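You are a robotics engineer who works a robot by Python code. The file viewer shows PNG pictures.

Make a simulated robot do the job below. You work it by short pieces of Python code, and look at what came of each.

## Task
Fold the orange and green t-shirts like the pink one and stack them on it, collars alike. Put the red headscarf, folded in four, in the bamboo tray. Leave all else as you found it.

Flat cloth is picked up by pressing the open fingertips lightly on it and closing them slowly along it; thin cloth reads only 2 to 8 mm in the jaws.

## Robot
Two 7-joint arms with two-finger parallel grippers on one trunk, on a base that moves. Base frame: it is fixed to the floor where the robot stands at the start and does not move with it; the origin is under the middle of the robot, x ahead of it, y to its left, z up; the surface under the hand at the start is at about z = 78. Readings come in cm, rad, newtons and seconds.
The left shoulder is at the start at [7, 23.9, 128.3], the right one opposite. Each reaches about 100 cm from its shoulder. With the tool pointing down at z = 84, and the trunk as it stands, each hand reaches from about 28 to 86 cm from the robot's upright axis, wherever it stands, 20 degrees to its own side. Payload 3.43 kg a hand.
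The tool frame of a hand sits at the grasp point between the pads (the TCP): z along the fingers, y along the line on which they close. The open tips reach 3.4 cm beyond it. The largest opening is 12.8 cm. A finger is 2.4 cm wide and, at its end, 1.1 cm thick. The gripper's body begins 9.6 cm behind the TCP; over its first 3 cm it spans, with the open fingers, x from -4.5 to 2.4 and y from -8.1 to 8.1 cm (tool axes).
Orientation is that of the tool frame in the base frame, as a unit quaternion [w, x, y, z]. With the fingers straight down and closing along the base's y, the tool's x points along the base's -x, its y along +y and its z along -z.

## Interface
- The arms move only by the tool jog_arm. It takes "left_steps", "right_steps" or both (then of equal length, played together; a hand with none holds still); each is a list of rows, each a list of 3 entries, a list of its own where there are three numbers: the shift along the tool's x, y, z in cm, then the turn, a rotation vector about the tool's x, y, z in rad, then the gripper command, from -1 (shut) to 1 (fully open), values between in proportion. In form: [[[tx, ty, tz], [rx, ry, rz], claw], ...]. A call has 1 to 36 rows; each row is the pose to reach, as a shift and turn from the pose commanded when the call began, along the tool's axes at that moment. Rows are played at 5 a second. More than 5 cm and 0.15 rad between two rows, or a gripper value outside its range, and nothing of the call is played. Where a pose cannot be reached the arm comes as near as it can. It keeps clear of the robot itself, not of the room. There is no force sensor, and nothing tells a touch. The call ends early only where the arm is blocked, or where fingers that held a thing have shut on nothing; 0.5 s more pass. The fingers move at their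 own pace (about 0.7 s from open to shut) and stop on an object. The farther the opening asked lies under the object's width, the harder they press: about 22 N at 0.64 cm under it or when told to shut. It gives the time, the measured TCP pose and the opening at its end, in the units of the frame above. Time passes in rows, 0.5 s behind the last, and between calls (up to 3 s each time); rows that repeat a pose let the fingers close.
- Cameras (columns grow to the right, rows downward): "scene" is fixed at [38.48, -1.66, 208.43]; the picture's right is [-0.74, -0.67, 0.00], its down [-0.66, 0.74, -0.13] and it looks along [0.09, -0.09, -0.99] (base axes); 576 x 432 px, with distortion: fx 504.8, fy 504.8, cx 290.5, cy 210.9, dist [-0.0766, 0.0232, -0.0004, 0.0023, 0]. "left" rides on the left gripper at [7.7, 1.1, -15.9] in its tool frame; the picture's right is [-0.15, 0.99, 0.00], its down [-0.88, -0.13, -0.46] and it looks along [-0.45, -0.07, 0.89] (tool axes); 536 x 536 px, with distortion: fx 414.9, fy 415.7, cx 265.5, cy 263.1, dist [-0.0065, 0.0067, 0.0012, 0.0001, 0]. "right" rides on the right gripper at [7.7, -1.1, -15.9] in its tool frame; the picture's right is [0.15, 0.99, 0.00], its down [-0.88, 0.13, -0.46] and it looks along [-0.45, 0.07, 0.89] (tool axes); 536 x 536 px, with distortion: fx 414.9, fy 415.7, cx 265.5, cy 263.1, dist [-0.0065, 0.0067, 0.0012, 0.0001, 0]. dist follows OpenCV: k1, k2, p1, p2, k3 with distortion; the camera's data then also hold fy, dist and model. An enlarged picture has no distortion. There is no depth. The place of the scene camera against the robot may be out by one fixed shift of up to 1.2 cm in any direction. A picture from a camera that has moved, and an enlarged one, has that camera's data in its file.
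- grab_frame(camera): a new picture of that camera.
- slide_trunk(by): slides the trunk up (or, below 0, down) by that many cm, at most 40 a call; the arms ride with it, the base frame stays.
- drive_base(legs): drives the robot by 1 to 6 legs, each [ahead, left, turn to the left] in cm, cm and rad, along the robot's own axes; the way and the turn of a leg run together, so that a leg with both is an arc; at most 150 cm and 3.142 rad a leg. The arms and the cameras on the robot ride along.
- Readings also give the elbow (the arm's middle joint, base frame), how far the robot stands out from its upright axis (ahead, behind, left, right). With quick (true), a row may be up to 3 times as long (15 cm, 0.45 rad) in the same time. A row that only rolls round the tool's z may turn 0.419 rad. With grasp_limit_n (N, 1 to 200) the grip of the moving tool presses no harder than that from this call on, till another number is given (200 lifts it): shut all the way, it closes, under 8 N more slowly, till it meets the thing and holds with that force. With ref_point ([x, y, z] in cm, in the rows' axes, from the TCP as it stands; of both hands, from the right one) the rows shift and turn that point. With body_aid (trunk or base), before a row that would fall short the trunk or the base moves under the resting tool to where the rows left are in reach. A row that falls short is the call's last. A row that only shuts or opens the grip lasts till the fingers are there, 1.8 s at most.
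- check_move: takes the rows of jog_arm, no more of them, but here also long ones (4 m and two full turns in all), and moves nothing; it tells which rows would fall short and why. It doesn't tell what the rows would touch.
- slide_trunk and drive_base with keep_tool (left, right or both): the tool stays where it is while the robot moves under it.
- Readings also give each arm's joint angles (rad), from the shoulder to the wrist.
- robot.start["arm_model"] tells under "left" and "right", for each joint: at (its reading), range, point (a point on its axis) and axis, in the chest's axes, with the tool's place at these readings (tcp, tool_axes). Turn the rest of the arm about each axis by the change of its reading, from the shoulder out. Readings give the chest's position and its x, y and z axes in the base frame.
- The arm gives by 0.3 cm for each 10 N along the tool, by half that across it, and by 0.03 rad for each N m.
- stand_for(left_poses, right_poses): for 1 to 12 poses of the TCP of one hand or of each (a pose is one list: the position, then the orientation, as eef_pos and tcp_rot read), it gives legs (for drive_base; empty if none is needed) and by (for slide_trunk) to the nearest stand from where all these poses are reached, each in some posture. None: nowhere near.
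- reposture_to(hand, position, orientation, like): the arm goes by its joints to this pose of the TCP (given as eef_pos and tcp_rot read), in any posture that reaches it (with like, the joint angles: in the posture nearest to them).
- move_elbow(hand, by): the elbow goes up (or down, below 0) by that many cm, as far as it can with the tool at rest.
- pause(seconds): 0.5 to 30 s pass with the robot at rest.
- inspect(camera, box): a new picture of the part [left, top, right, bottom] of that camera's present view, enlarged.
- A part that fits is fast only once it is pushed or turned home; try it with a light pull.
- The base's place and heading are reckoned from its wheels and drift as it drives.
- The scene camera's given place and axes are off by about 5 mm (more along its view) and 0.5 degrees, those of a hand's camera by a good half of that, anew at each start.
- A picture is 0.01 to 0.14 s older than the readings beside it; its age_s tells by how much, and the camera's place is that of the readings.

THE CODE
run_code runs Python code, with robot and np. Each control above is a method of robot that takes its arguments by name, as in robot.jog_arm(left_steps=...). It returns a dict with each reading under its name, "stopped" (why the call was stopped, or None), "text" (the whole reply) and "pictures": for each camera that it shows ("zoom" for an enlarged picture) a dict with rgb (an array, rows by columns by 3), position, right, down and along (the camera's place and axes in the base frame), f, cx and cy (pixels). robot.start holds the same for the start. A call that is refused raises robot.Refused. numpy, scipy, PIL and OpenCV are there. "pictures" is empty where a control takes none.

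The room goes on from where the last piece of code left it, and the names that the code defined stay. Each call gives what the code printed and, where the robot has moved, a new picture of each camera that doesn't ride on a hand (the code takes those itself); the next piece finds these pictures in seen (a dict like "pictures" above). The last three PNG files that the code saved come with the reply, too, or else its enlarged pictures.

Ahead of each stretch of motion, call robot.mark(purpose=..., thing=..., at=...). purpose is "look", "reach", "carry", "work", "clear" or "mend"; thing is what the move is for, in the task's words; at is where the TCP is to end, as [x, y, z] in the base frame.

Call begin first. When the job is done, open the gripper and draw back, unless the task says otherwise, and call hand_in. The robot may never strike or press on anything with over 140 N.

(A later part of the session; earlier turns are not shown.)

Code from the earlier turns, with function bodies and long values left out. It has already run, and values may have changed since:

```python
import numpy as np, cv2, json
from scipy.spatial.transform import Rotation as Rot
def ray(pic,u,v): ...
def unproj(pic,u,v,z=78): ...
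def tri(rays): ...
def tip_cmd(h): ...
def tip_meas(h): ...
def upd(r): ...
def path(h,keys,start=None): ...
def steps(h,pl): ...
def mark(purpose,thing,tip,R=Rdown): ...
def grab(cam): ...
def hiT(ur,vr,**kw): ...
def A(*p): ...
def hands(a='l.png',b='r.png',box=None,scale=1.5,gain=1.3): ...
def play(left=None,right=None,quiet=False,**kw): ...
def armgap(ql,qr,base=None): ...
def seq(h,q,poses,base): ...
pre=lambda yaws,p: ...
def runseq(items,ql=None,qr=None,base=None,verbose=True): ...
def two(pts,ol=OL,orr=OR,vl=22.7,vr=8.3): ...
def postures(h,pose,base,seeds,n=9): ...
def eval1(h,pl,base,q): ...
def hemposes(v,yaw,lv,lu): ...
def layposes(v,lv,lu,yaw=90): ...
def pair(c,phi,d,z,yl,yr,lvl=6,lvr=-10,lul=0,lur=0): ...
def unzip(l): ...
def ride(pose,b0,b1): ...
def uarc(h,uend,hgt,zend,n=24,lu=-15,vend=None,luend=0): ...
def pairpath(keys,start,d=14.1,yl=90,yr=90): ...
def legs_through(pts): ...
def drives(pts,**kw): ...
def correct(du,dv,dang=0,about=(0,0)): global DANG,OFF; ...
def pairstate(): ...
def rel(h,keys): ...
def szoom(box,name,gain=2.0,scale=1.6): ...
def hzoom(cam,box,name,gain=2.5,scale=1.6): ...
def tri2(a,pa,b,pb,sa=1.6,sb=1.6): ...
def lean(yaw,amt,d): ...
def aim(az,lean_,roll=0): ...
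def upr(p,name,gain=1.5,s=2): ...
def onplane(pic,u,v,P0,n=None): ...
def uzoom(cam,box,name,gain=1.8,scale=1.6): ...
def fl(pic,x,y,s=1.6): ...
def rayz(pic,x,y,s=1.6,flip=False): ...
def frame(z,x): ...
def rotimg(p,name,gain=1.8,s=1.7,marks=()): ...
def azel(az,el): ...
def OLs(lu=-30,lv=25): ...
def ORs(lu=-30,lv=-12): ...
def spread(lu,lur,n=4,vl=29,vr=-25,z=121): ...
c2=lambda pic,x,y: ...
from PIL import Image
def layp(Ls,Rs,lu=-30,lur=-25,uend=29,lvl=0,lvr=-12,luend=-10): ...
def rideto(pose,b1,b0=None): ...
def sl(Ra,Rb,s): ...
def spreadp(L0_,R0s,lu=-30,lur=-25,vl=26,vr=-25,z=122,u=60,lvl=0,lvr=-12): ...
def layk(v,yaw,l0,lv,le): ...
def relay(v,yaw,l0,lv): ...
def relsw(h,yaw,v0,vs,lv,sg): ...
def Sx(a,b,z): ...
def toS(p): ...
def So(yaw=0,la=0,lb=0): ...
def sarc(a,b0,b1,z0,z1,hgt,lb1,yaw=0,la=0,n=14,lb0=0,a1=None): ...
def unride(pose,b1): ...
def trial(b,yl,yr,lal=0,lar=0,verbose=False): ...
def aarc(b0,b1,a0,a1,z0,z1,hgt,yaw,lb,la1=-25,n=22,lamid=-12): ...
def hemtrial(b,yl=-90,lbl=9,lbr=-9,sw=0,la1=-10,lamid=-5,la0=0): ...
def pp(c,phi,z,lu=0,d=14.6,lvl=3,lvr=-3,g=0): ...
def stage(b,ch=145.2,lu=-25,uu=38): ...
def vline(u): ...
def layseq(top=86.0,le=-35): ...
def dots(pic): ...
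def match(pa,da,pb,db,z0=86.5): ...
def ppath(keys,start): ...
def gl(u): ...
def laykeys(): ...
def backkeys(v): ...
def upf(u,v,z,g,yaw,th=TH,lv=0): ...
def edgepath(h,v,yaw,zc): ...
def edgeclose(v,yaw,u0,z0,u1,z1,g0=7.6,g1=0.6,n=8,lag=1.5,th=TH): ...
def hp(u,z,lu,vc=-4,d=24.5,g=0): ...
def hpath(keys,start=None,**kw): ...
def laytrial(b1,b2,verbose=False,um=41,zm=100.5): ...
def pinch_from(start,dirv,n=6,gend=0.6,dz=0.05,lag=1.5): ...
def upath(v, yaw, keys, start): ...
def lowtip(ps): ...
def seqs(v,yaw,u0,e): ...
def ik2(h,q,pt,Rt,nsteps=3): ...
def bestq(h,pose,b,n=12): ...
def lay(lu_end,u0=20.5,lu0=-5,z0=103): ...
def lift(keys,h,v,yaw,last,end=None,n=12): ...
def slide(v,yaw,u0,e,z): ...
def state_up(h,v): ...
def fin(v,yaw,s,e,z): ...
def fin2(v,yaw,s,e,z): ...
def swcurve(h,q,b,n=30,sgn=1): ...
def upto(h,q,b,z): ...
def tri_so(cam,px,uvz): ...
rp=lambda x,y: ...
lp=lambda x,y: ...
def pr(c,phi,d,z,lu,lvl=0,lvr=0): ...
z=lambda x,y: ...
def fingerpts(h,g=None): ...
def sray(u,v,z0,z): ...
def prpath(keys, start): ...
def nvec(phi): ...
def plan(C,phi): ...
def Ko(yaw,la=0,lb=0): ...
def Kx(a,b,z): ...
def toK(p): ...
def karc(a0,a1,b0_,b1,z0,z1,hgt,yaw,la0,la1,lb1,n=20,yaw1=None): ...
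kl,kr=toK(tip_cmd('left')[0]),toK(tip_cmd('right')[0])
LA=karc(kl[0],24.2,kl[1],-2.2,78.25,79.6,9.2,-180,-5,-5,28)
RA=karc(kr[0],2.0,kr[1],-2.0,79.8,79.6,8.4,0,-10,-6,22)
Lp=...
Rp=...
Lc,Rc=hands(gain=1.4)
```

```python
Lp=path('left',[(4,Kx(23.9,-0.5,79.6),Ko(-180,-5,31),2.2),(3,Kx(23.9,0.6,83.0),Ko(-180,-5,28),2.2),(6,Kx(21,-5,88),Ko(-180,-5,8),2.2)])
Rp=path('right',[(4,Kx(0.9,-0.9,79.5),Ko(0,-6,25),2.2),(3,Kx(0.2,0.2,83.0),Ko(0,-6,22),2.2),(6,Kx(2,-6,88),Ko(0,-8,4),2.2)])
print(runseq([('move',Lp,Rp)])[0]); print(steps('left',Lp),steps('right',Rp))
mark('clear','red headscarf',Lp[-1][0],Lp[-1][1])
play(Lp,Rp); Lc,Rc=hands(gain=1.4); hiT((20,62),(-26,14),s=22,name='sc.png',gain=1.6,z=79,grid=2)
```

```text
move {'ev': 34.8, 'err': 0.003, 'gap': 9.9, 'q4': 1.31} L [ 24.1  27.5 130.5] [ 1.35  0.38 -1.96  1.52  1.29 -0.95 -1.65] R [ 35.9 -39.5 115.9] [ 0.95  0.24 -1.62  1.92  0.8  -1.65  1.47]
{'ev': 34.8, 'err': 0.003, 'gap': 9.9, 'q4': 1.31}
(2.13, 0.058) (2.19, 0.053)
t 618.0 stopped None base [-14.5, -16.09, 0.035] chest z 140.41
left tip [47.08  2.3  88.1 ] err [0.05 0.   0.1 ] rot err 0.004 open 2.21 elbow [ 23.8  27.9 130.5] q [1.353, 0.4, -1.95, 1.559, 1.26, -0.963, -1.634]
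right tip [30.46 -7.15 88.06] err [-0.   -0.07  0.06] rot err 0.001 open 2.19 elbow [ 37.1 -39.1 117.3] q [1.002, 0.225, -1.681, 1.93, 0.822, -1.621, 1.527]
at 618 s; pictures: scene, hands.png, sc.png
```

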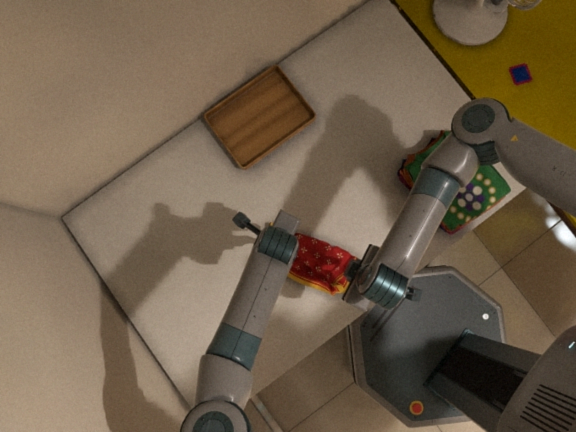

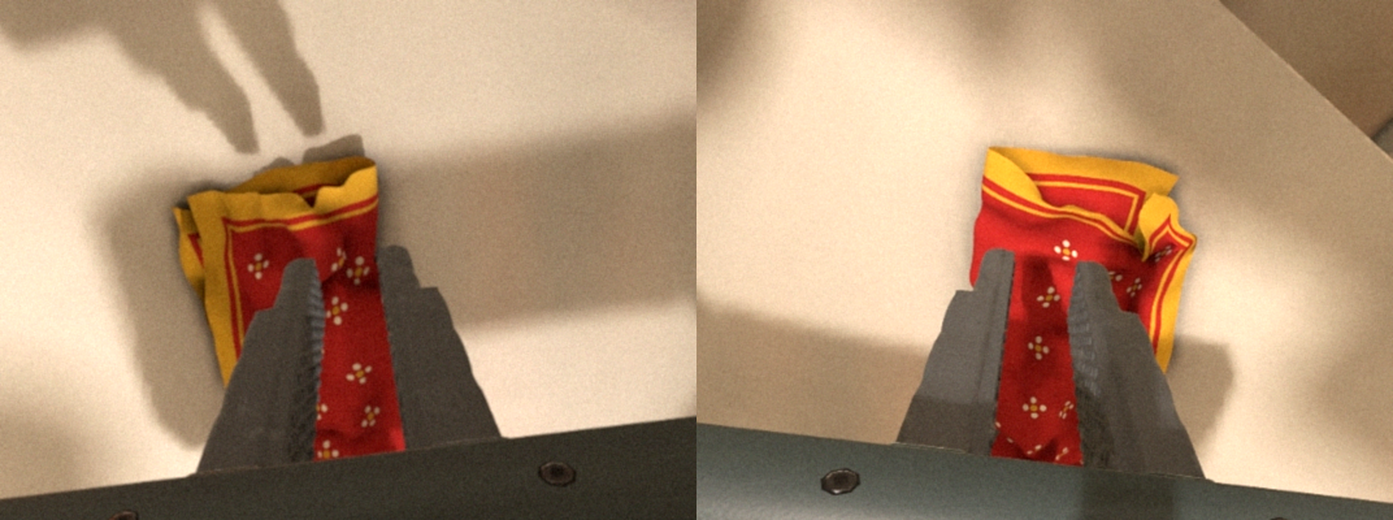

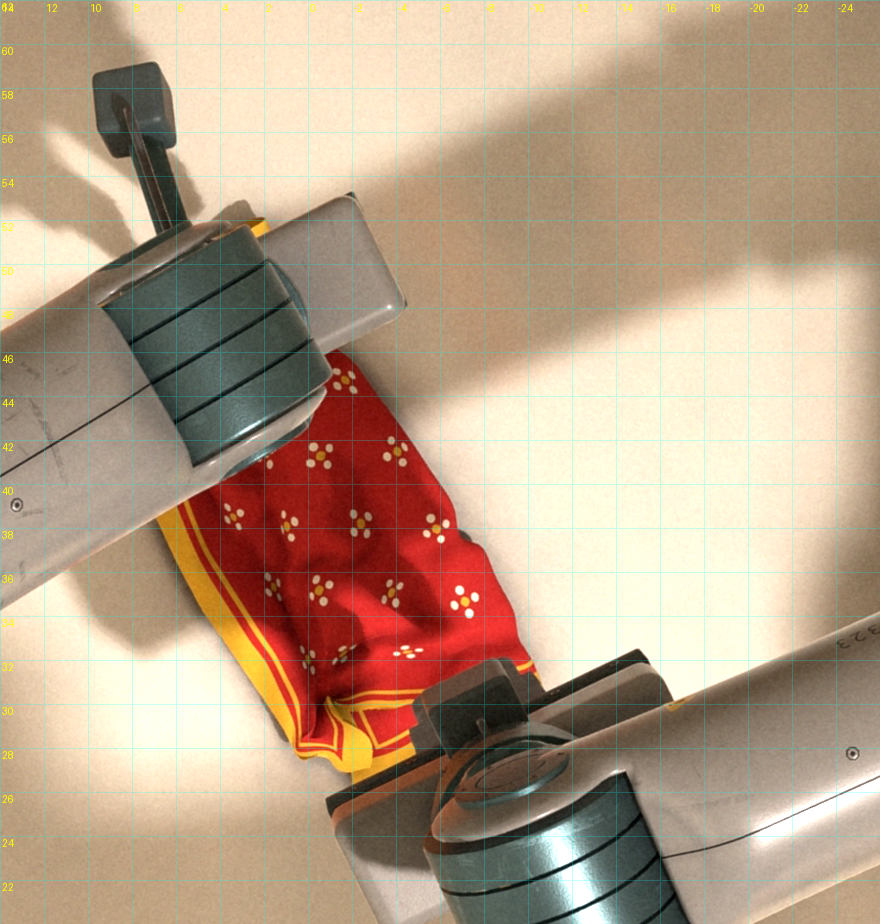

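```python
ZL=hzoom('left',(110,90,320,300),'z1.png',gain=1.6); ZR=hzoom('right',(195,90,405,300),'z2.png',gain=1.4)
Sc=grab('scene')
for nm,px,uv in (('fl1',rp(1065,251),(32.4,-4.5)),('fl2',rp(1048,297),(35.0,-3.8)),('fl3',rp(1038,347),(38.2,-2.4)),('fl4',rp(1034,407),(41.3,-0.5)),('corner',rp(1196,240),(27.8,0.5)),('c2',rp(1165,193),(27.1,-2.8)),('fl5',rp(1134,287),(32.3,-1.5))):
    P,res=tri_so(Rc,px,uv+(79,)); print(nm,toK(P),P[2],res)
P,res=tri_so(Lc,lp(359,373),(41.3,-0.5,79)); print(toK(P),P[2],res)
P,res=tri_so(Lc,lp(370,414),(38.2,-2.4,79)); print(toK(P),P[2],res)
P,res=tri_so(Lc,lp(375,160),(52.1,2.0,79)); print(toK(P),P[2],res)
for nm,pic,px in (('top FL',Lc,lp(188,195)),('bot FL',Lc,lp(174,209)),('fold far',Lc,lp(375,160)),('NL bot',Rc,rp(1178,176)),('fold near',Rc,rp(988,147))):
    print(nm,[toK(unproj(pic,*px,z)) for z in (78.2,80,82)])
```

```text
fl1 [ 4.82 -4.96] 77.57 [0.33, 0.33]
fl2 [ 7.52 -5.47] 78.44 [0.35, 0.35]
fl3 [11.03 -5.6 ] 78.71 [0.32, 0.32]
fl4 [14.66 -5.21] 80.2 [0.33, 0.33]
corner [2.9  1.89] 77.46 [0.09, 0.09]
c2 [ 0.69 -0.63] 77.4 [0.08, 0.08]
fl5 [ 5.98 -1.46] 78.7 [0.4, 0.4]
[14.65 -5.18] 81.79 [0.39, 0.39]
[11.07 -5.6 ] 80.05 [0.39, 0.39]
[25.24 -7.47] 82.84 [0.27, 0.27]
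top FL [array([24.92,  1.53]), array([25.05,  1.23]), array([25.19,  0.91])]
bot FL [array([24.35,  2.41]), array([24.51,  2.07]), array([24.69,  1.68])]
fold far [array([25.08, -8.5 ]), array([25.2 , -8.19]), array([25.33, -7.84])]
NL bot [array([-0.57, -0.31]), array([-1.08, -0.67]), array([-1.64, -1.08])]
fold near [array([ -0.41, -10.13]), array([-0.93, -9.86]), array([-1.5 , -9.56])]
at 618 s; pictures: z1.png, z2.png
```

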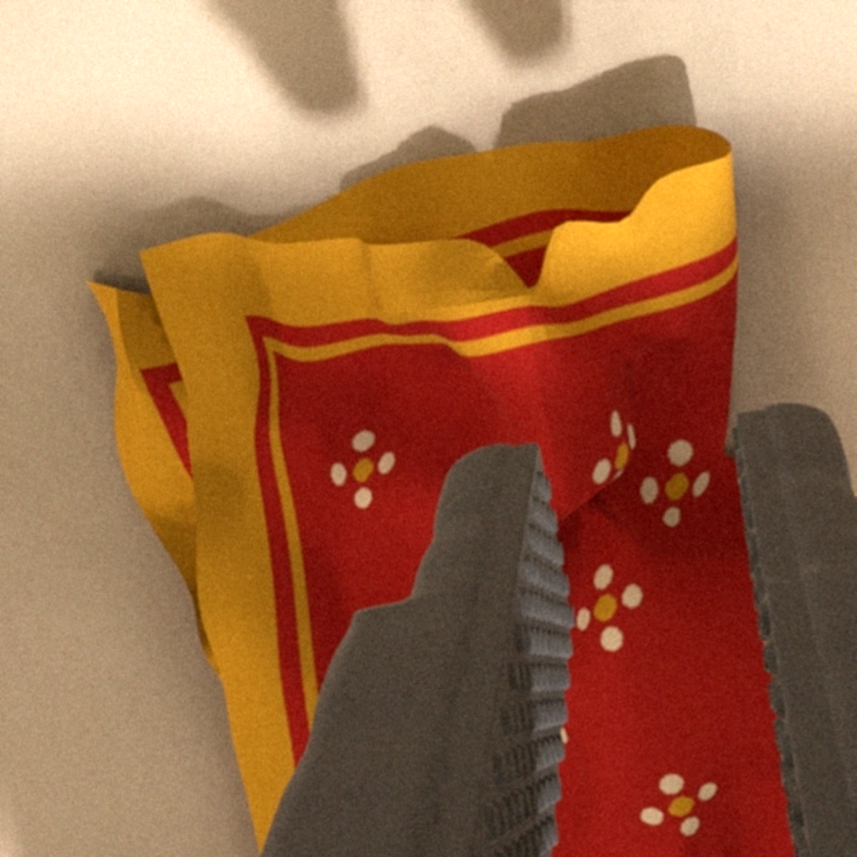

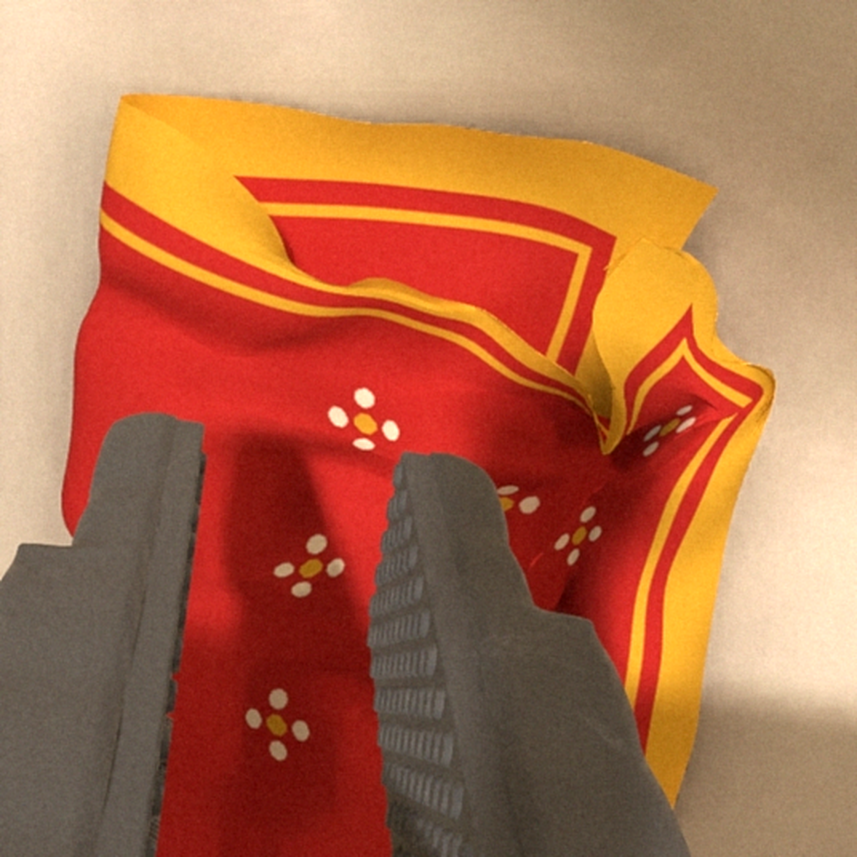

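```python
def smooth(a,yaw,bp,g0,g1,zp,zs,n=8,la=0):
    out=[]
    for i in range(n+2):
        s=min(1,i/n); g=g0+(g1-g0)*s; sg=np.clip((i+0.4)/n,0,1) if i else 0
        t=np.degrees(np.arctan2(zs-zp,g+1.1))
        out.append((Kx(a,bp-g/2,(zp+zs)/2),Ko(yaw,la,t),g0+(g1-g0)*sg))
    return out
SL=smooth(22.4,-180,-0.2,3.0,9.6,78.08,78.36); SR=smooth(9.2,0,-0.8,3.0,9.8,78.08,78.36)
Lp=path('left',[(5,SL[0][0]+A(0,0,4),SL[0][1],3.0),(5,)+SL[0]])+SL[1:]; Rp=path('right',[(5,SR[0][0]+A(0,0,4),SR[0][1],3.0),(5,)+SR[0]])+SR[1:]
print(runseq([('move',Lp,Rp)])[0]); print(steps('left',Lp),steps('right',Rp))
mark('work','red headscarf',SL[-1][0],SL[-1][1])
play(Lp,Rp); Lc,Rc=hands(gain=1.4); hiT((20,62),(-26,14),s=22,name='sc.png',gain=1.6,z=79,grid=2)
```

```text
move {'ev': 27.6, 'err': 0.002, 'gap': 3.2, 'q4': 1.1} L [ 25.3  20.5 123.8] [ 1.19  0.21 -1.96  1.1   1.44 -0.97 -1.93] R [ 34.9 -35.2 115.3] [ 0.94  0.14 -1.65  1.39  0.97 -1.35  1.15]
{'ev': 27.6, 'err': 0.002, 'gap': 3.2, 'q4': 1.1}
(1.66, 0.023) (2.8, 0.028)
t 622.1 stopped None base [-14.5, -16.09, 0.035] chest z 140.31
left tip [48.35  2.91 78.29] err [ 0.07 -0.01  0.07] rot err 0.004 open 9.61 elbow [ 25.3  21.1 124. ] q [1.206, 0.232, -1.96, 1.15, 1.403, -0.976, -1.892]
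right tip [36.79 -3.57 78.3 ] err [0.01 0.03 0.08] rot err 0.004 open 9.8 elbow [ 35.4 -35.5 115.3] q [0.953, 0.134, -1.658, 1.415, 0.962, -1.354, 1.171]
at 622 s; pictures: scene, hands.png, sc.png
```

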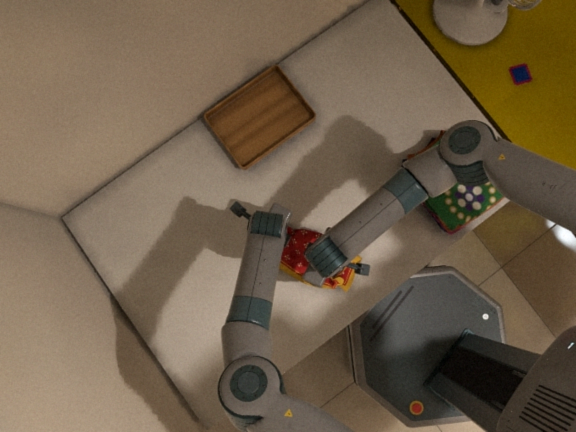

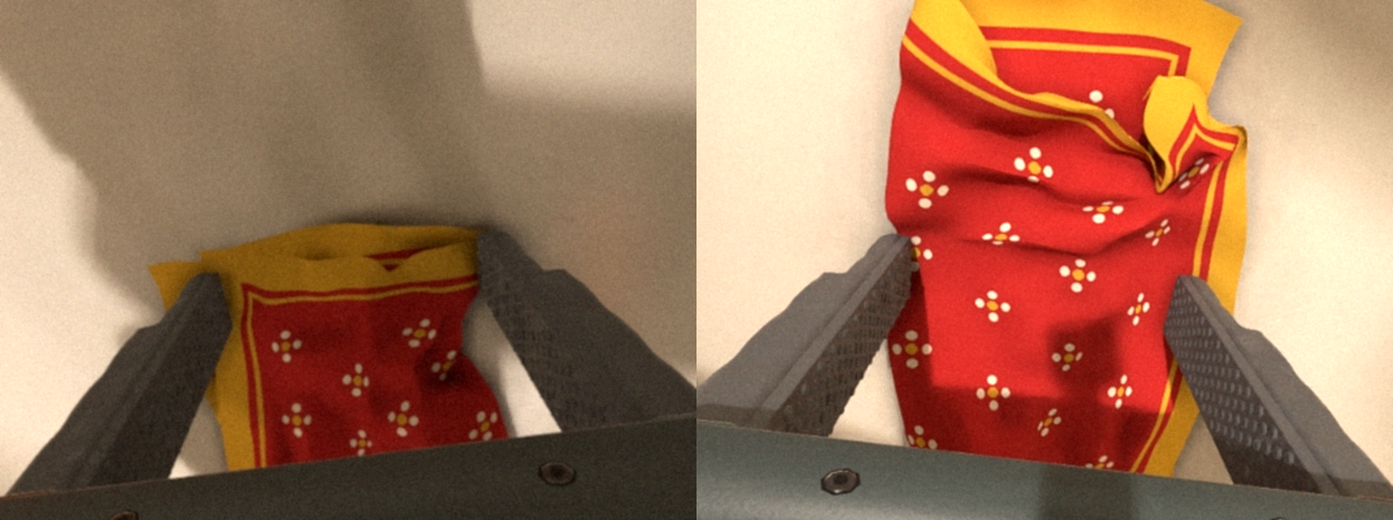

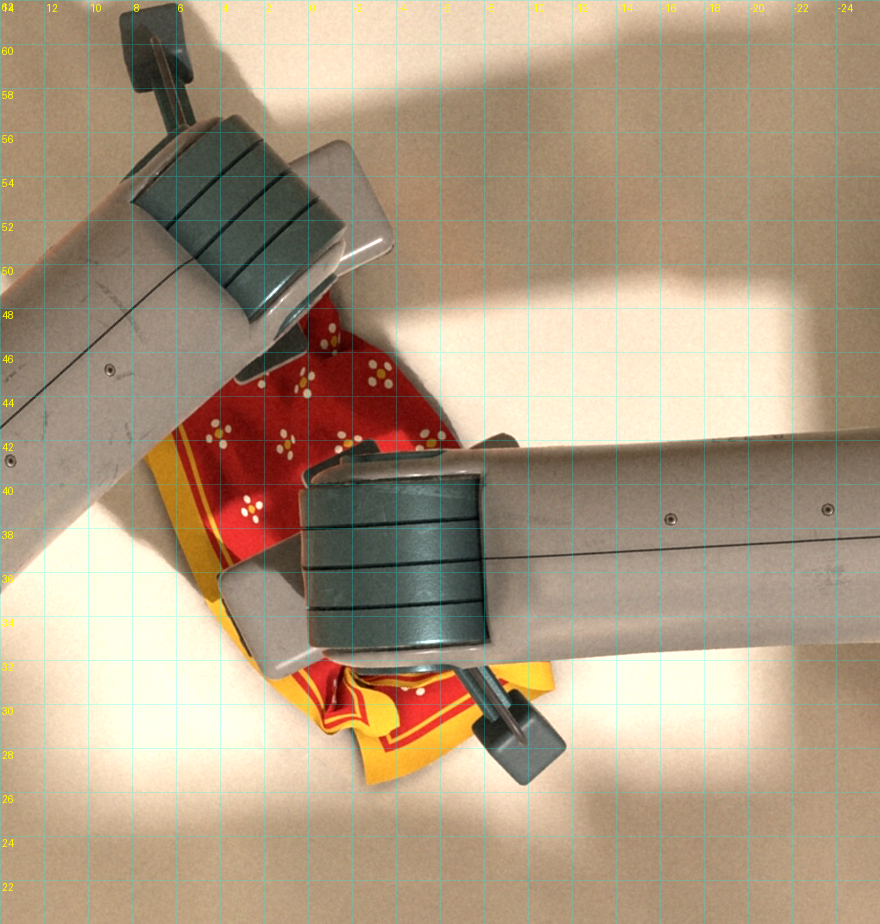

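```python
SL=smooth(16.8,-180,-0.3,3.2,9.2,78.2,78.4,n=7,la=6)
pl_,Rl_=tip_cmd('left'); pr_,Rr_=tip_cmd('right')
Lp=path('left',[(3,pl_+A(0,0,3.5),Rl_,9.6),(4,SL[0][0]+A(0,0,4),SL[0][1],3.2),(4,)+SL[0]])+SL[1:]
pe,Re,ge=SL[-1]; Lp+=[(A(pe[0],pe[1],78.22),Ko(-180,6,0),ge)]
zr=78.35+1.2*np.sin(np.radians(14))
Rp=path('right',[(3,pr_+A(0,0,3.5),Rr_,9.8),(9,Kx(7.4,-3.6,82.5),Ko(0,-14,0),4.8),(5,Kx(7.4,-3.6,81.5),Ko(0,-14,0),4.8),(4,Kx(7.3,-3.6,zr),Ko(0,-14,0),4.8),(10,Kx(-0.8,-3.6,zr),Ko(0,-14,0),4.8),(4,Kx(-1.8,-3.6,83.5),Ko(0,-10,0),4.8)])
print(runseq([('move',Lp,Rp)])[0]); print(steps('left',Lp),steps('right',Rp),len(Lp),len(Rp))
mark('work','red headscarf',Rp[-1][0],Rp[-1][1])
play(Lp,Rp); Lc,Rc=hands(gain=1.4); hiT((20,62),(-26,14),s=22,name='sc.png',gain=1.6,z=79,grid=2)
```

```text
move {'ev': 26.3, 'err': 0.002, 'gap': 2.0, 'q4': 1.15} L [ 25.   21.1 123.5] [ 1.19  0.22 -1.96  1.2   1.47 -1.04 -1.88] R [ 34.1 -40.1 113.5] [ 0.89  0.24 -1.73  1.94  0.67 -1.53  1.56]
{'ev': 26.3, 'err': 0.002, 'gap': 2.0, 'q4': 1.15}
(2.14, 0.027) (1.65, 0.027) 20 35
t 629.6 stopped None base [-14.5, -16.09, 0.035] chest z 140.24
left tip [43.23  0.49 78.29] err [ 0.01 -0.02  0.07] rot err 0.005 open 9.18 elbow [ 25.   21.5 123.9] q [1.203, 0.243, -1.969, 1.243, 1.463, -1.033, -1.848]
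right tip [25.93 -6.63 83.56] err [-0.06 -0.    0.06] rot err 0.005 open 4.83 elbow [ 34.4 -40.  113.2] q [0.892, 0.23, -1.737, 1.955, 0.658, -1.548, 1.583]
at 630 s; pictures: scene, hands.png, sc.png
```

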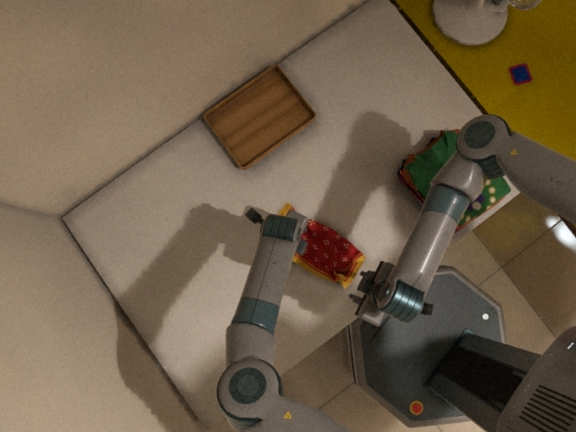

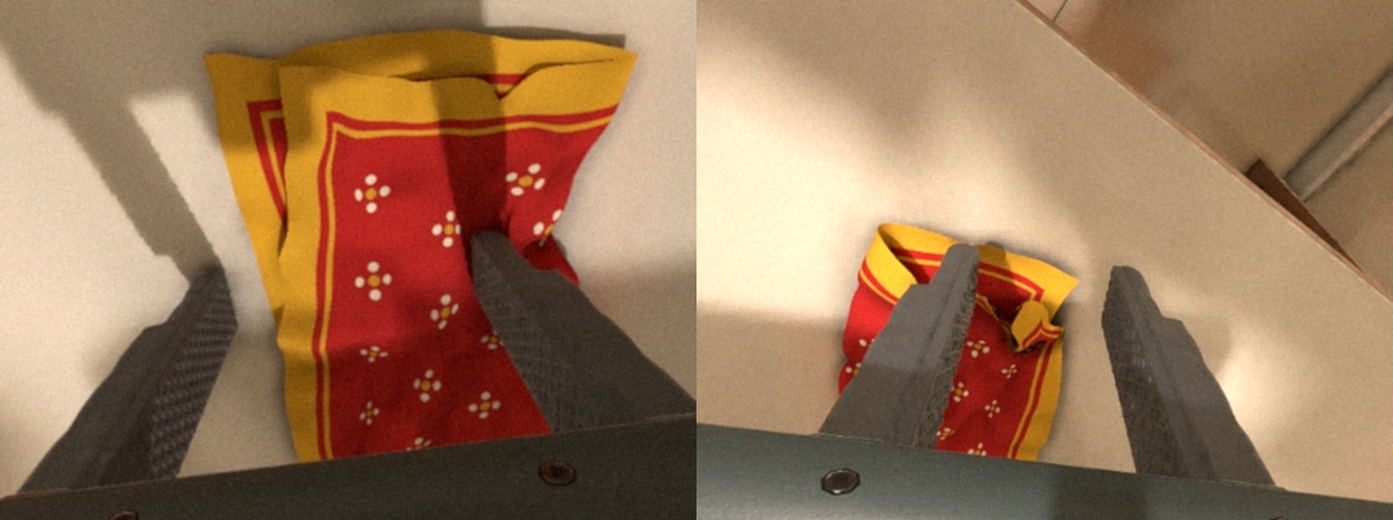

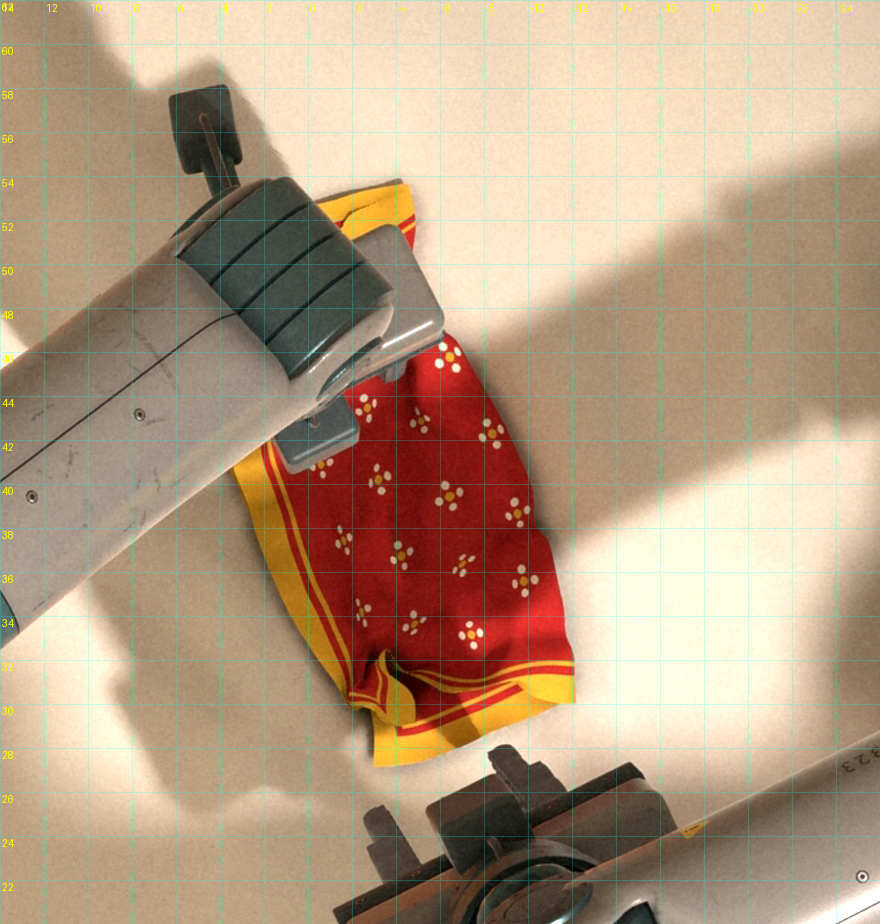

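```python
ZR=hzoom('right',(100,155,300,355),'z2.png',gain=1.8); ZS=szoom((315,235,375,295),'z1.png',gain=2.2)
Image.fromarray(np.clip(Lc['rgb']*1.5,0,255).astype(np.uint8)).resize((900,900)).save('z3.png')
```

```text
at 630 s; pictures: z2.png, z1.png, z3.png
```

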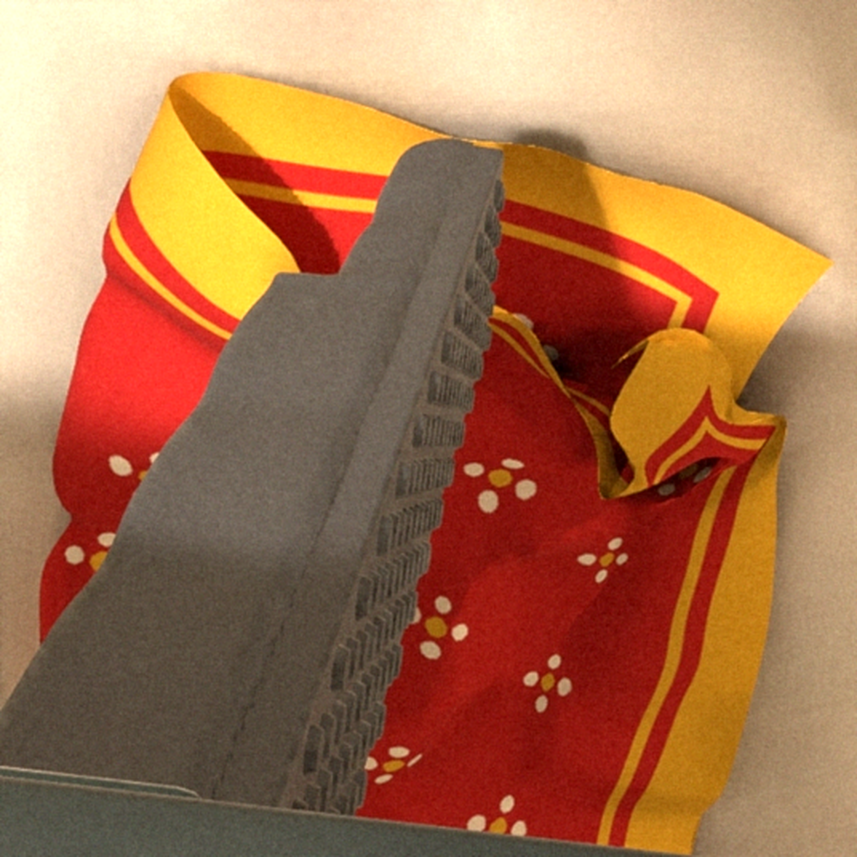

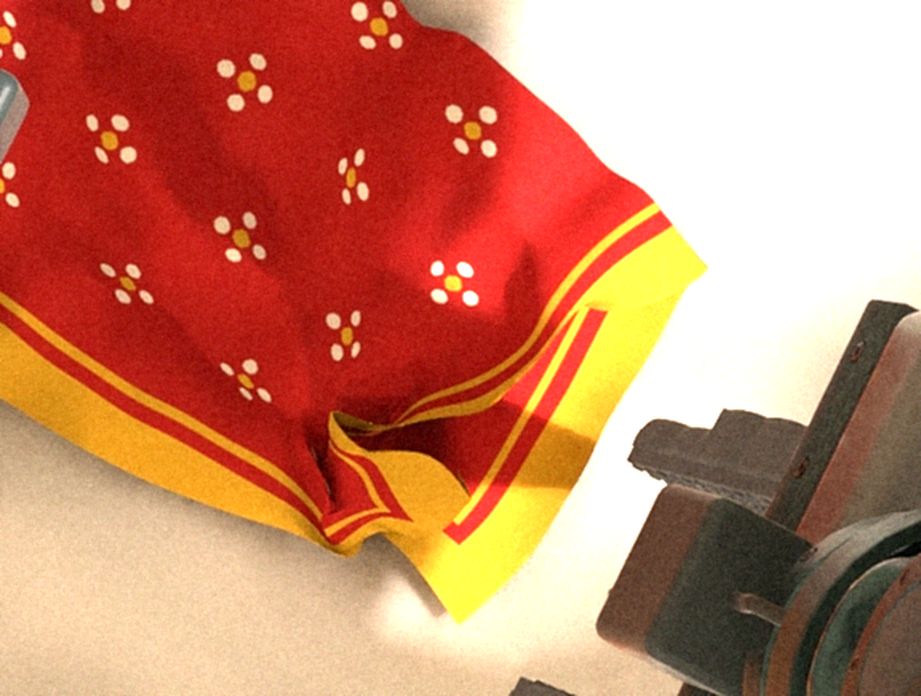

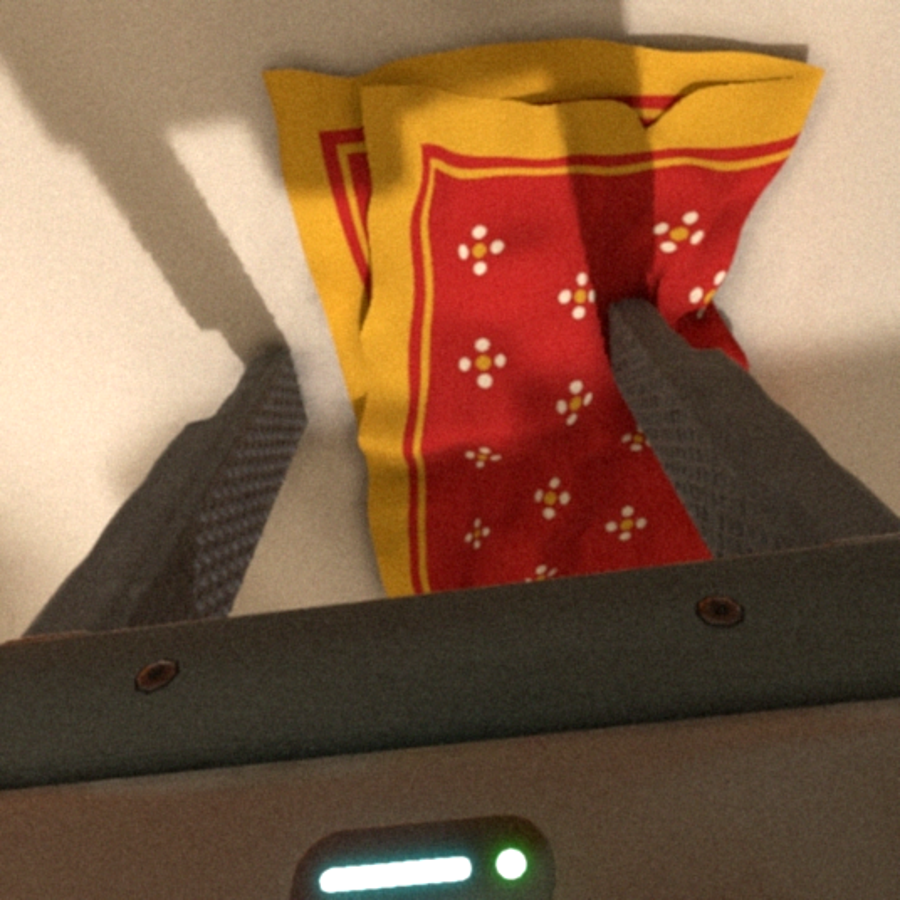

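```python
pb=unproj(ZR,718/1.6,293/1.6,78.15); ps=unproj(ZS,458/1.6,543/1.6,78.15); print(pb,ps,'offset scene->right',pb-ps)
pb2=unproj(ZR,832/1.6,263/1.6,78.2); ps2=unproj(ZS,461/1.6,622/1.6,78.2); print(pb2,ps2,pb2-ps2)
off=pb-ps
def triR(pr_,ps_):
    P,res=tri([(ZR['position'],ray(ZR,pr_[0]/1.6,pr_[1]/1.6)),(ZS['position']+off,ray(ZS,ps_[0]/1.6,ps_[1]/1.6))]); return toK(P),round(P[2],2),res
for nm,a_,b_ in (('L corner',(710,390),(410,518)),('notch',(605,495),(333,413)),('side kink',(785,420),(340,555)),('tip top',(665,330),(468,497)),('flower',(500,478),(345,336)),('flower2',(607,560),(246,381)),('fold corner',(172,85),(705,268))):
    print(nm,triR(a_,b_))
print('bottom corner',toK(pb2),'L',toK(pb),ZR['position'],toK(ZR['position']))
for p in [(615,365),(640,343),(665,330),(700,333),(725,360),(735,400),(612,420),(620,470)]:
    print(p,[tuple(toK(unproj(ZR,p[0]/1.6,p[1]/1.6,z))) for z in (79,80,81)])
for p in [(470,500),(455,475),(420,453),(375,450),(440,530),(400,540)]:
    print('scene',p,toK(unproj(ZS,p[0]/1.6,p[1]/1.6,80)+off))
```

```text
[28.49 -4.91 78.15] [28.46 -4.13 78.15] offset scene->right [ 0.03 -0.78  0.  ]
[27.05 -3.84 78.2 ] [27.05 -3.13 78.2 ] [-0.   -0.71  0.  ]
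L corner (array([ 2.46, -3.13]), np.float64(78.94), [0.03, 0.03])
notch (array([ 4.97, -4.46]), np.float64(78.65), [0.0, 0.0])
side kink (array([ 3.41, -1.76]), np.float64(78.11), [0.0, 0.0])
tip top (array([ 1.51, -4.04]), np.float64(78.91), [0.12, 0.12])
flower (array([ 5.44, -6.18]), np.float64(77.96), [0.04, 0.04])
flower2 (array([ 6.96, -4.26]), np.float64(77.92), [0.01, 0.01])
fold corner (array([ -1.03, -11.19]), np.float64(78.27), [0.09, 0.09])
bottom corner [ 0.38 -1.58] L [ 1.2  -3.18] [ 16.58 -12.71 101.24] [-12.94  -4.85]
(615, 365) [(np.float64(2.18), np.float64(-4.59)), (np.float64(1.5), np.float64(-4.6)), (np.float64(0.82), np.float64(-4.61))]
(640, 343) [(np.float64(1.73), np.float64(-4.27)), (np.float64(1.07), np.float64(-4.29)), (np.float64(0.41), np.float64(-4.32))]
(665, 330) [(np.float64(1.44), np.float64(-3.93)), (np.float64(0.79), np.float64(-3.97)), (np.float64(0.15), np.float64(-4.01))]
(700, 333) [(np.float64(1.41), np.float64(-3.4)), (np.float64(0.77), np.float64(-3.47)), (np.float64(0.12), np.float64(-3.53))]
(725, 360) [(np.float64(1.83), np.float64(-2.97)), (np.float64(1.17), np.float64(-3.05)), (np.float64(0.5), np.float64(-3.13))]
(735, 400) [(np.float64(2.53), np.float64(-2.7)), (np.float64(1.84), np.float64(-2.8)), (np.float64(1.14), np.float64(-2.9))]
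(612, 420) [(np.float64(3.21), np.float64(-4.52)), (np.float64(2.48), np.float64(-4.54)), (np.float64(1.76), np.float64(-4.55))]
(620, 470) [(np.float64(4.15), np.float64(-4.29)), (np.float64(3.39), np.float64(-4.32)), (np.float64(2.62), np.float64(-4.34))]
scene (470, 500) [ 1.57 -4.07]
scene (455, 475) [ 2.1 -4.4]
scene (420, 453) [ 2.99 -4.48]
scene (375, 450) [ 3.89 -4.09]
scene (440, 530) [ 1.86 -3.19]
scene (400, 540) [ 2.54 -2.59]
at 630 s; pictures: none, as the robot has not moved
```

```python
pl_,Rl_=tip_cmd('left')
zl=78.05+1.2*np.sin(np.radians(17))
Lp=path('left',[(3,pl_+A(0,0,3.2),Rl_,9.2),(4,Kx(11,-8.3,81.8),Ko(-180,17,0),4.5),(4,Kx(11,-8.3,zl),Ko(-180,17,0),4.5)])
Rp=path('right',[(6,Kx(1.2,-3.7,82.0),Ko(0,-9,0),3.0),(5,Kx(1.9,-3.7,78.62),Ko(0,-9,0),3.0)])
m=runseq([('move',Lp,Rp)])[0]; print(m,steps('left',Lp),steps('right',Rp))
if m['gap']>2.8 and m['err']<0.05:
    mark('mend','red headscarf',Rp[-1][0],Rp[-1][1])
    play(Lp,Rp); Lc,Rc=hands(gain=1.4); ZR=hzoom('right',(170,120,370,320),'z2.png',gain=1.8)
```

```text
move {'ev': 22.4, 'err': 0.002, 'gap': 6.7, 'q4': 1.12} L [ 25.4  18.  121.8] [ 1.15  0.15 -1.91  1.12  1.65 -1.14 -1.97] R [ 33.6 -39.  112.8] [ 0.87  0.21 -1.74  1.73  0.68 -1.39  1.45]
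{'ev': 22.4, 'err': 0.002, 'gap': 6.7, 'q4': 1.12} (2.18, 0.048) (0.85, 0.003)
t 632.3 stopped None base [-14.5, -16.09, 0.035] chest z 140.33
left tip [39.61 -5.15 78.49] err [ 0.06 -0.03  0.09] rot err 0.005 open 4.48 elbow [ 25.6  18.3 122.3] q [1.161, 0.168, -1.923, 1.162, 1.637, -1.131, -1.944]
right tip [29.38 -5.07 78.66] err [ 0.03 -0.    0.04] rot err 0.007 open 3.05 elbow [ 33.5 -39.1 112.3] q [0.864, 0.204, -1.73, 1.744, 0.66, -1.415, 1.463]
at 633 s; pictures: scene, hands.png, z2.png
```

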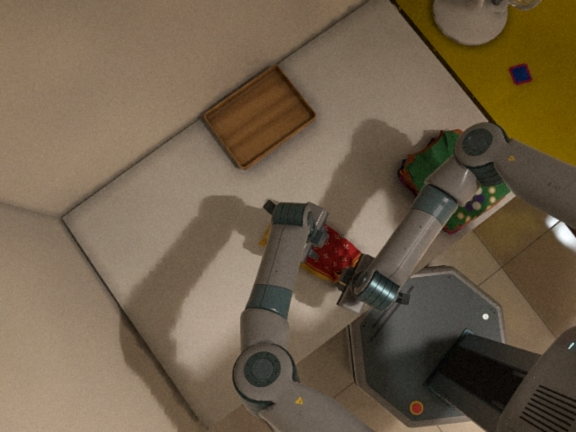

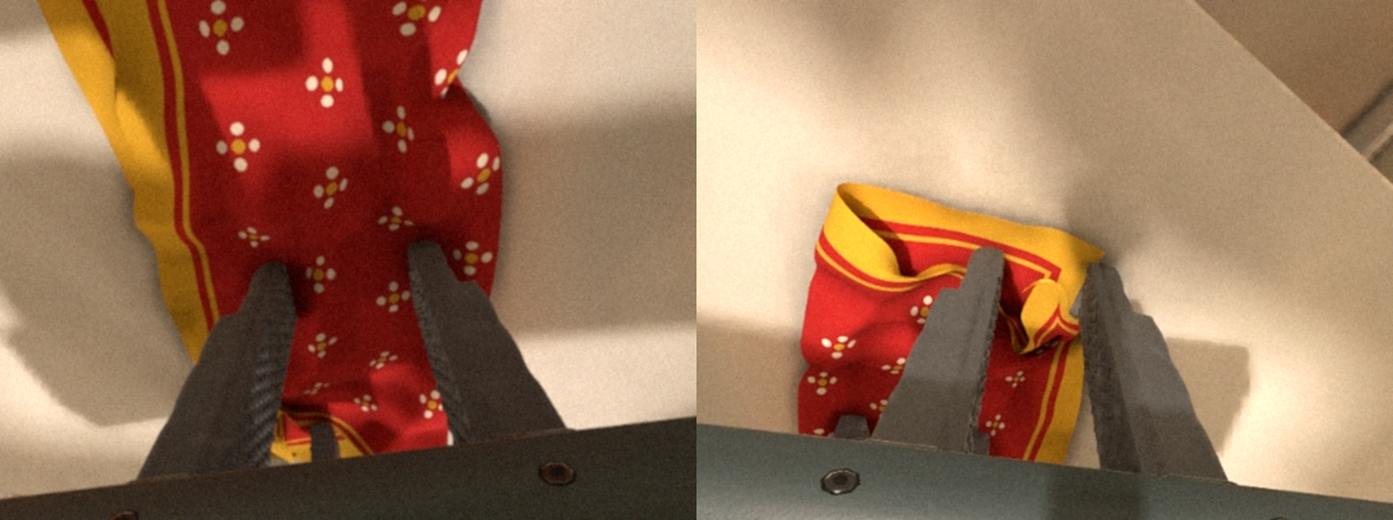

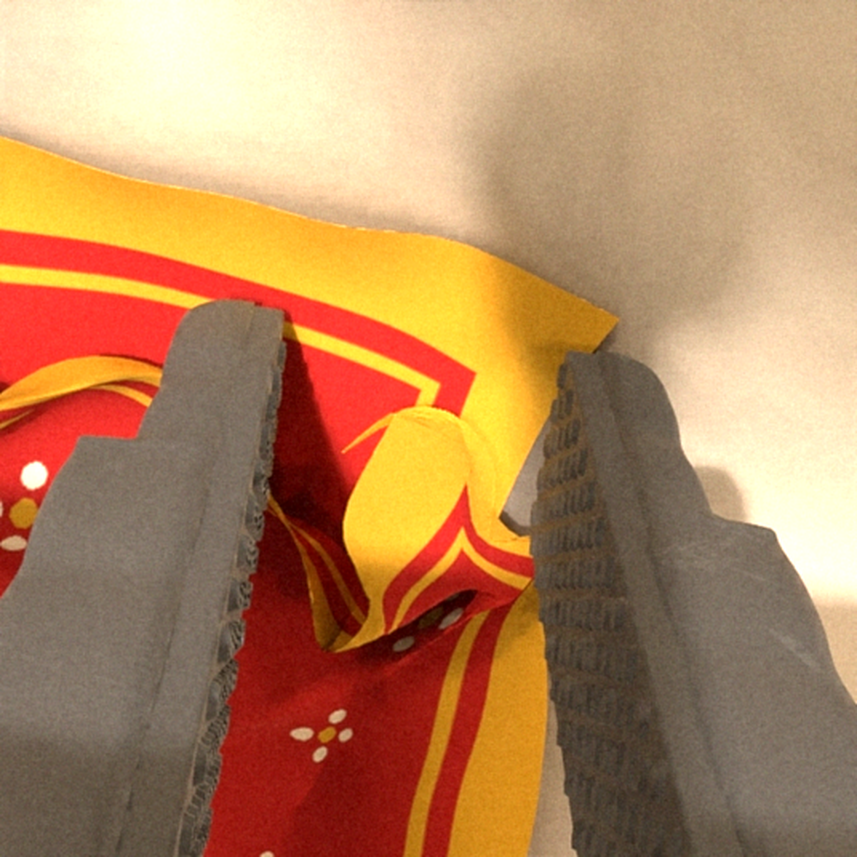

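```python
Rp=path('right',[(5,Kx(1.9,-3.7,78.62),None,0),(3,None,None,0)])
Rp+=path('right',[(3,Kx(1.4,-3.2,79.4),Ko(-10,-9,2),0),(6,Kx(0.3,-1.2,79.2),Ko(-45,-12,10),0)],start=Rp[-1])
Lp=[tip_cmd('left')+(4.5,)]
m=runseq([('move',Lp,Rp)])[0]; print(m,steps('right',Rp))
if m['gap']>2.5 and m['err']<0.05:
    play(None,Rp); Lc,Rc=hands(gain=1.4); hiT((20,48),(-18,10),s=30,name='sc.png',gain=1.6,z=78.5,grid=2)
```

```text
move {'ev': 18.0, 'err': 0.002, 'gap': 6.7, 'q4': 1.12} L [ 25.4  18.  121.9] [ 1.15  0.15 -1.92  1.12  1.65 -1.14 -1.97] R [ 27.3 -34.8 107.3] [ 0.69  0.08 -1.59  1.69  0.45 -1.72  2.16]
{'ev': 18.0, 'err': 0.002, 'gap': 6.7, 'q4': 1.12} (0.56, 0.103)
t 637.1 stopped None base [-14.5, -16.09, 0.035] chest z 140.32
left tip [39.53 -5.1  78.45] err [-0.02  0.02  0.05] rot err 0.006 open 4.48 elbow [ 25.6  18.3 122.3] q [1.161, 0.168, -1.925, 1.164, 1.637, -1.129, -1.943]
right tip [26.75 -3.55 79.28] err [-0.05 -0.01  0.08] rot err 0.003 open 0.16 elbow [ 27.3 -34.8 107.1] q [0.689, 0.072, -1.597, 1.695, 0.445, -1.735, 2.176]
at 637 s; pictures: scene, hands.png, sc.png
```

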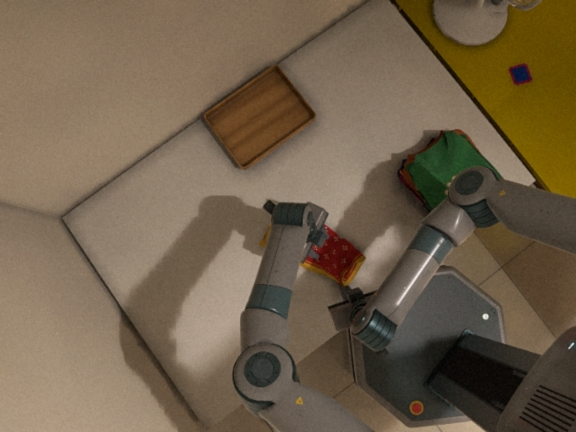

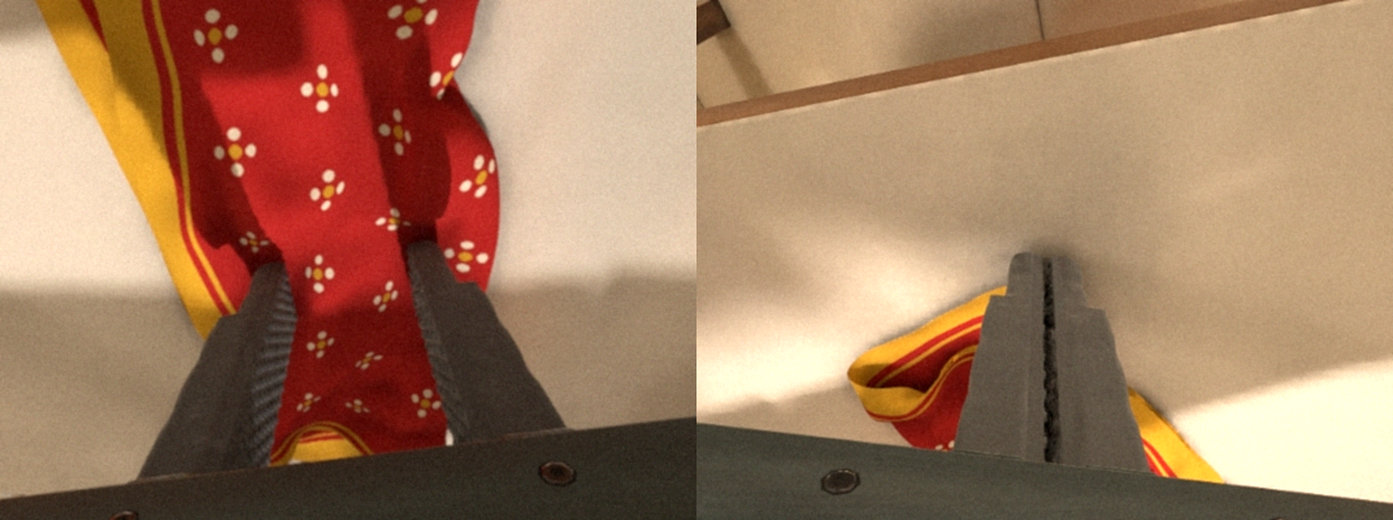

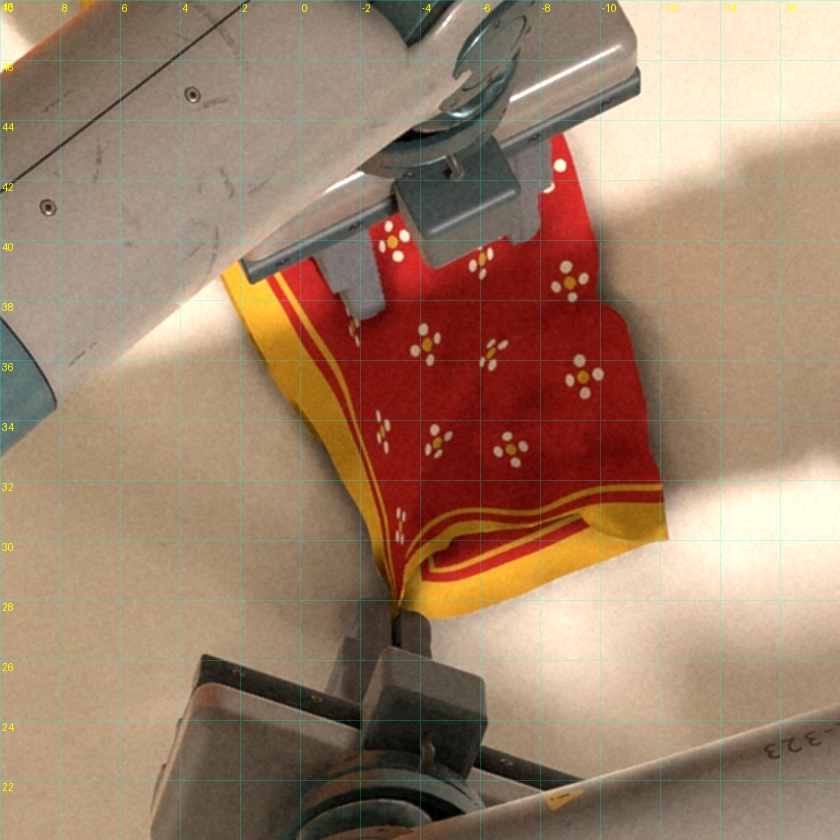

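```python
def smooth2(pin,dirdeg,yaw,g0,g1,zp,zs,n=9,la=0):
    # pin: K coords of the pin finger's inner face; the slider moves along -b turned by dirdeg
    d=np.array([np.sin(np.radians(dirdeg)),-np.cos(np.radians(dirdeg))]); out=[]
    for i in range(n+2):
        s=min(1,i/n); g=g0+(g1-g0)*s; sg=np.clip((i+0.4)/n,0,1) if i else 0
        t=np.degrees(np.arctan2(zs-zp,g+1.1)); c=np.array(pin)+d*g/2
        out.append((Kx(c[0],c[1],(zp+zs)/2),Rot.from_euler('z',dirdeg,degrees=True).as_matrix()@Ko(yaw,la,t),g0+(g1-g0)*sg))
    return out
la=-6; dz=1.2*np.sin(np.radians(6))
SR=smooth2((2.0,-2.9),-8,0,1.6,11.2,78.0+dz,78.45+dz,n=11,la=la)
Rp=path('right',[(2,Kx(0.5,-1.2,78.9),None,0.8),(3,Kx(0.4,-1.1,78.9),None,2.0),(3,Kx(0.3,-1.4,81.8),Ko(-32,-10,8),2.0),(4,SR[0][0]+A(0,0,3.0),SR[0][1],1.6),(4,)+SR[0]])+SR[1:]
Rp+=path('right',[(4,SR[-1][0]+A(0,0,5),SR[-1][1],11.2)],start=SR[-1])
m=runseq([('move',Lp,Rp)])[0]; print(m,steps('right',Rp),len(Rp))
if m['gap']>2.5 and m['err']<0.05 and steps('right',Rp)[1]<0.15:
    mark('work','red headscarf',SR[-1][0],SR[-1][1])
    play(None,Rp); Lc,Rc=hands(gain=1.4); hiT((20,48),(-18,10),s=30,name='sc.png',gain=1.6,z=78.5,grid=2)
```

```text
move {'ev': 18.0, 'err': 0.003, 'gap': 5.7, 'q4': 1.12} L [ 25.4  18.  121.9] [ 1.15  0.15 -1.92  1.12  1.65 -1.14 -1.97] R [ 34.6 -42.5 114.1] [ 0.89  0.3  -1.63  1.86  0.77 -1.55  1.53]
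{'ev': 18.0, 'err': 0.003, 'gap': 5.7, 'q4': 1.12} (1.42, 0.11) 32
t 644.2 stopped None base [-14.5, -16.09, 0.035] chest z 140.29
left tip [39.58 -5.17 78.46] err [ 0.03 -0.05  0.06] rot err 0.006 open 4.48 elbow [ 25.6  18.3 122.3] q [1.161, 0.168, -1.925, 1.166, 1.637, -1.129, -1.941]
right tip [30.82 -9.67 83.36] err [-0.04 -0.06  0.01] rot err 0.003 open 11.18 elbow [ 34.8 -42.5 113.8] q [0.89, 0.291, -1.632, 1.874, 0.759, -1.567, 1.546]
at 644 s; pictures: scene, hands.png, sc.png
```

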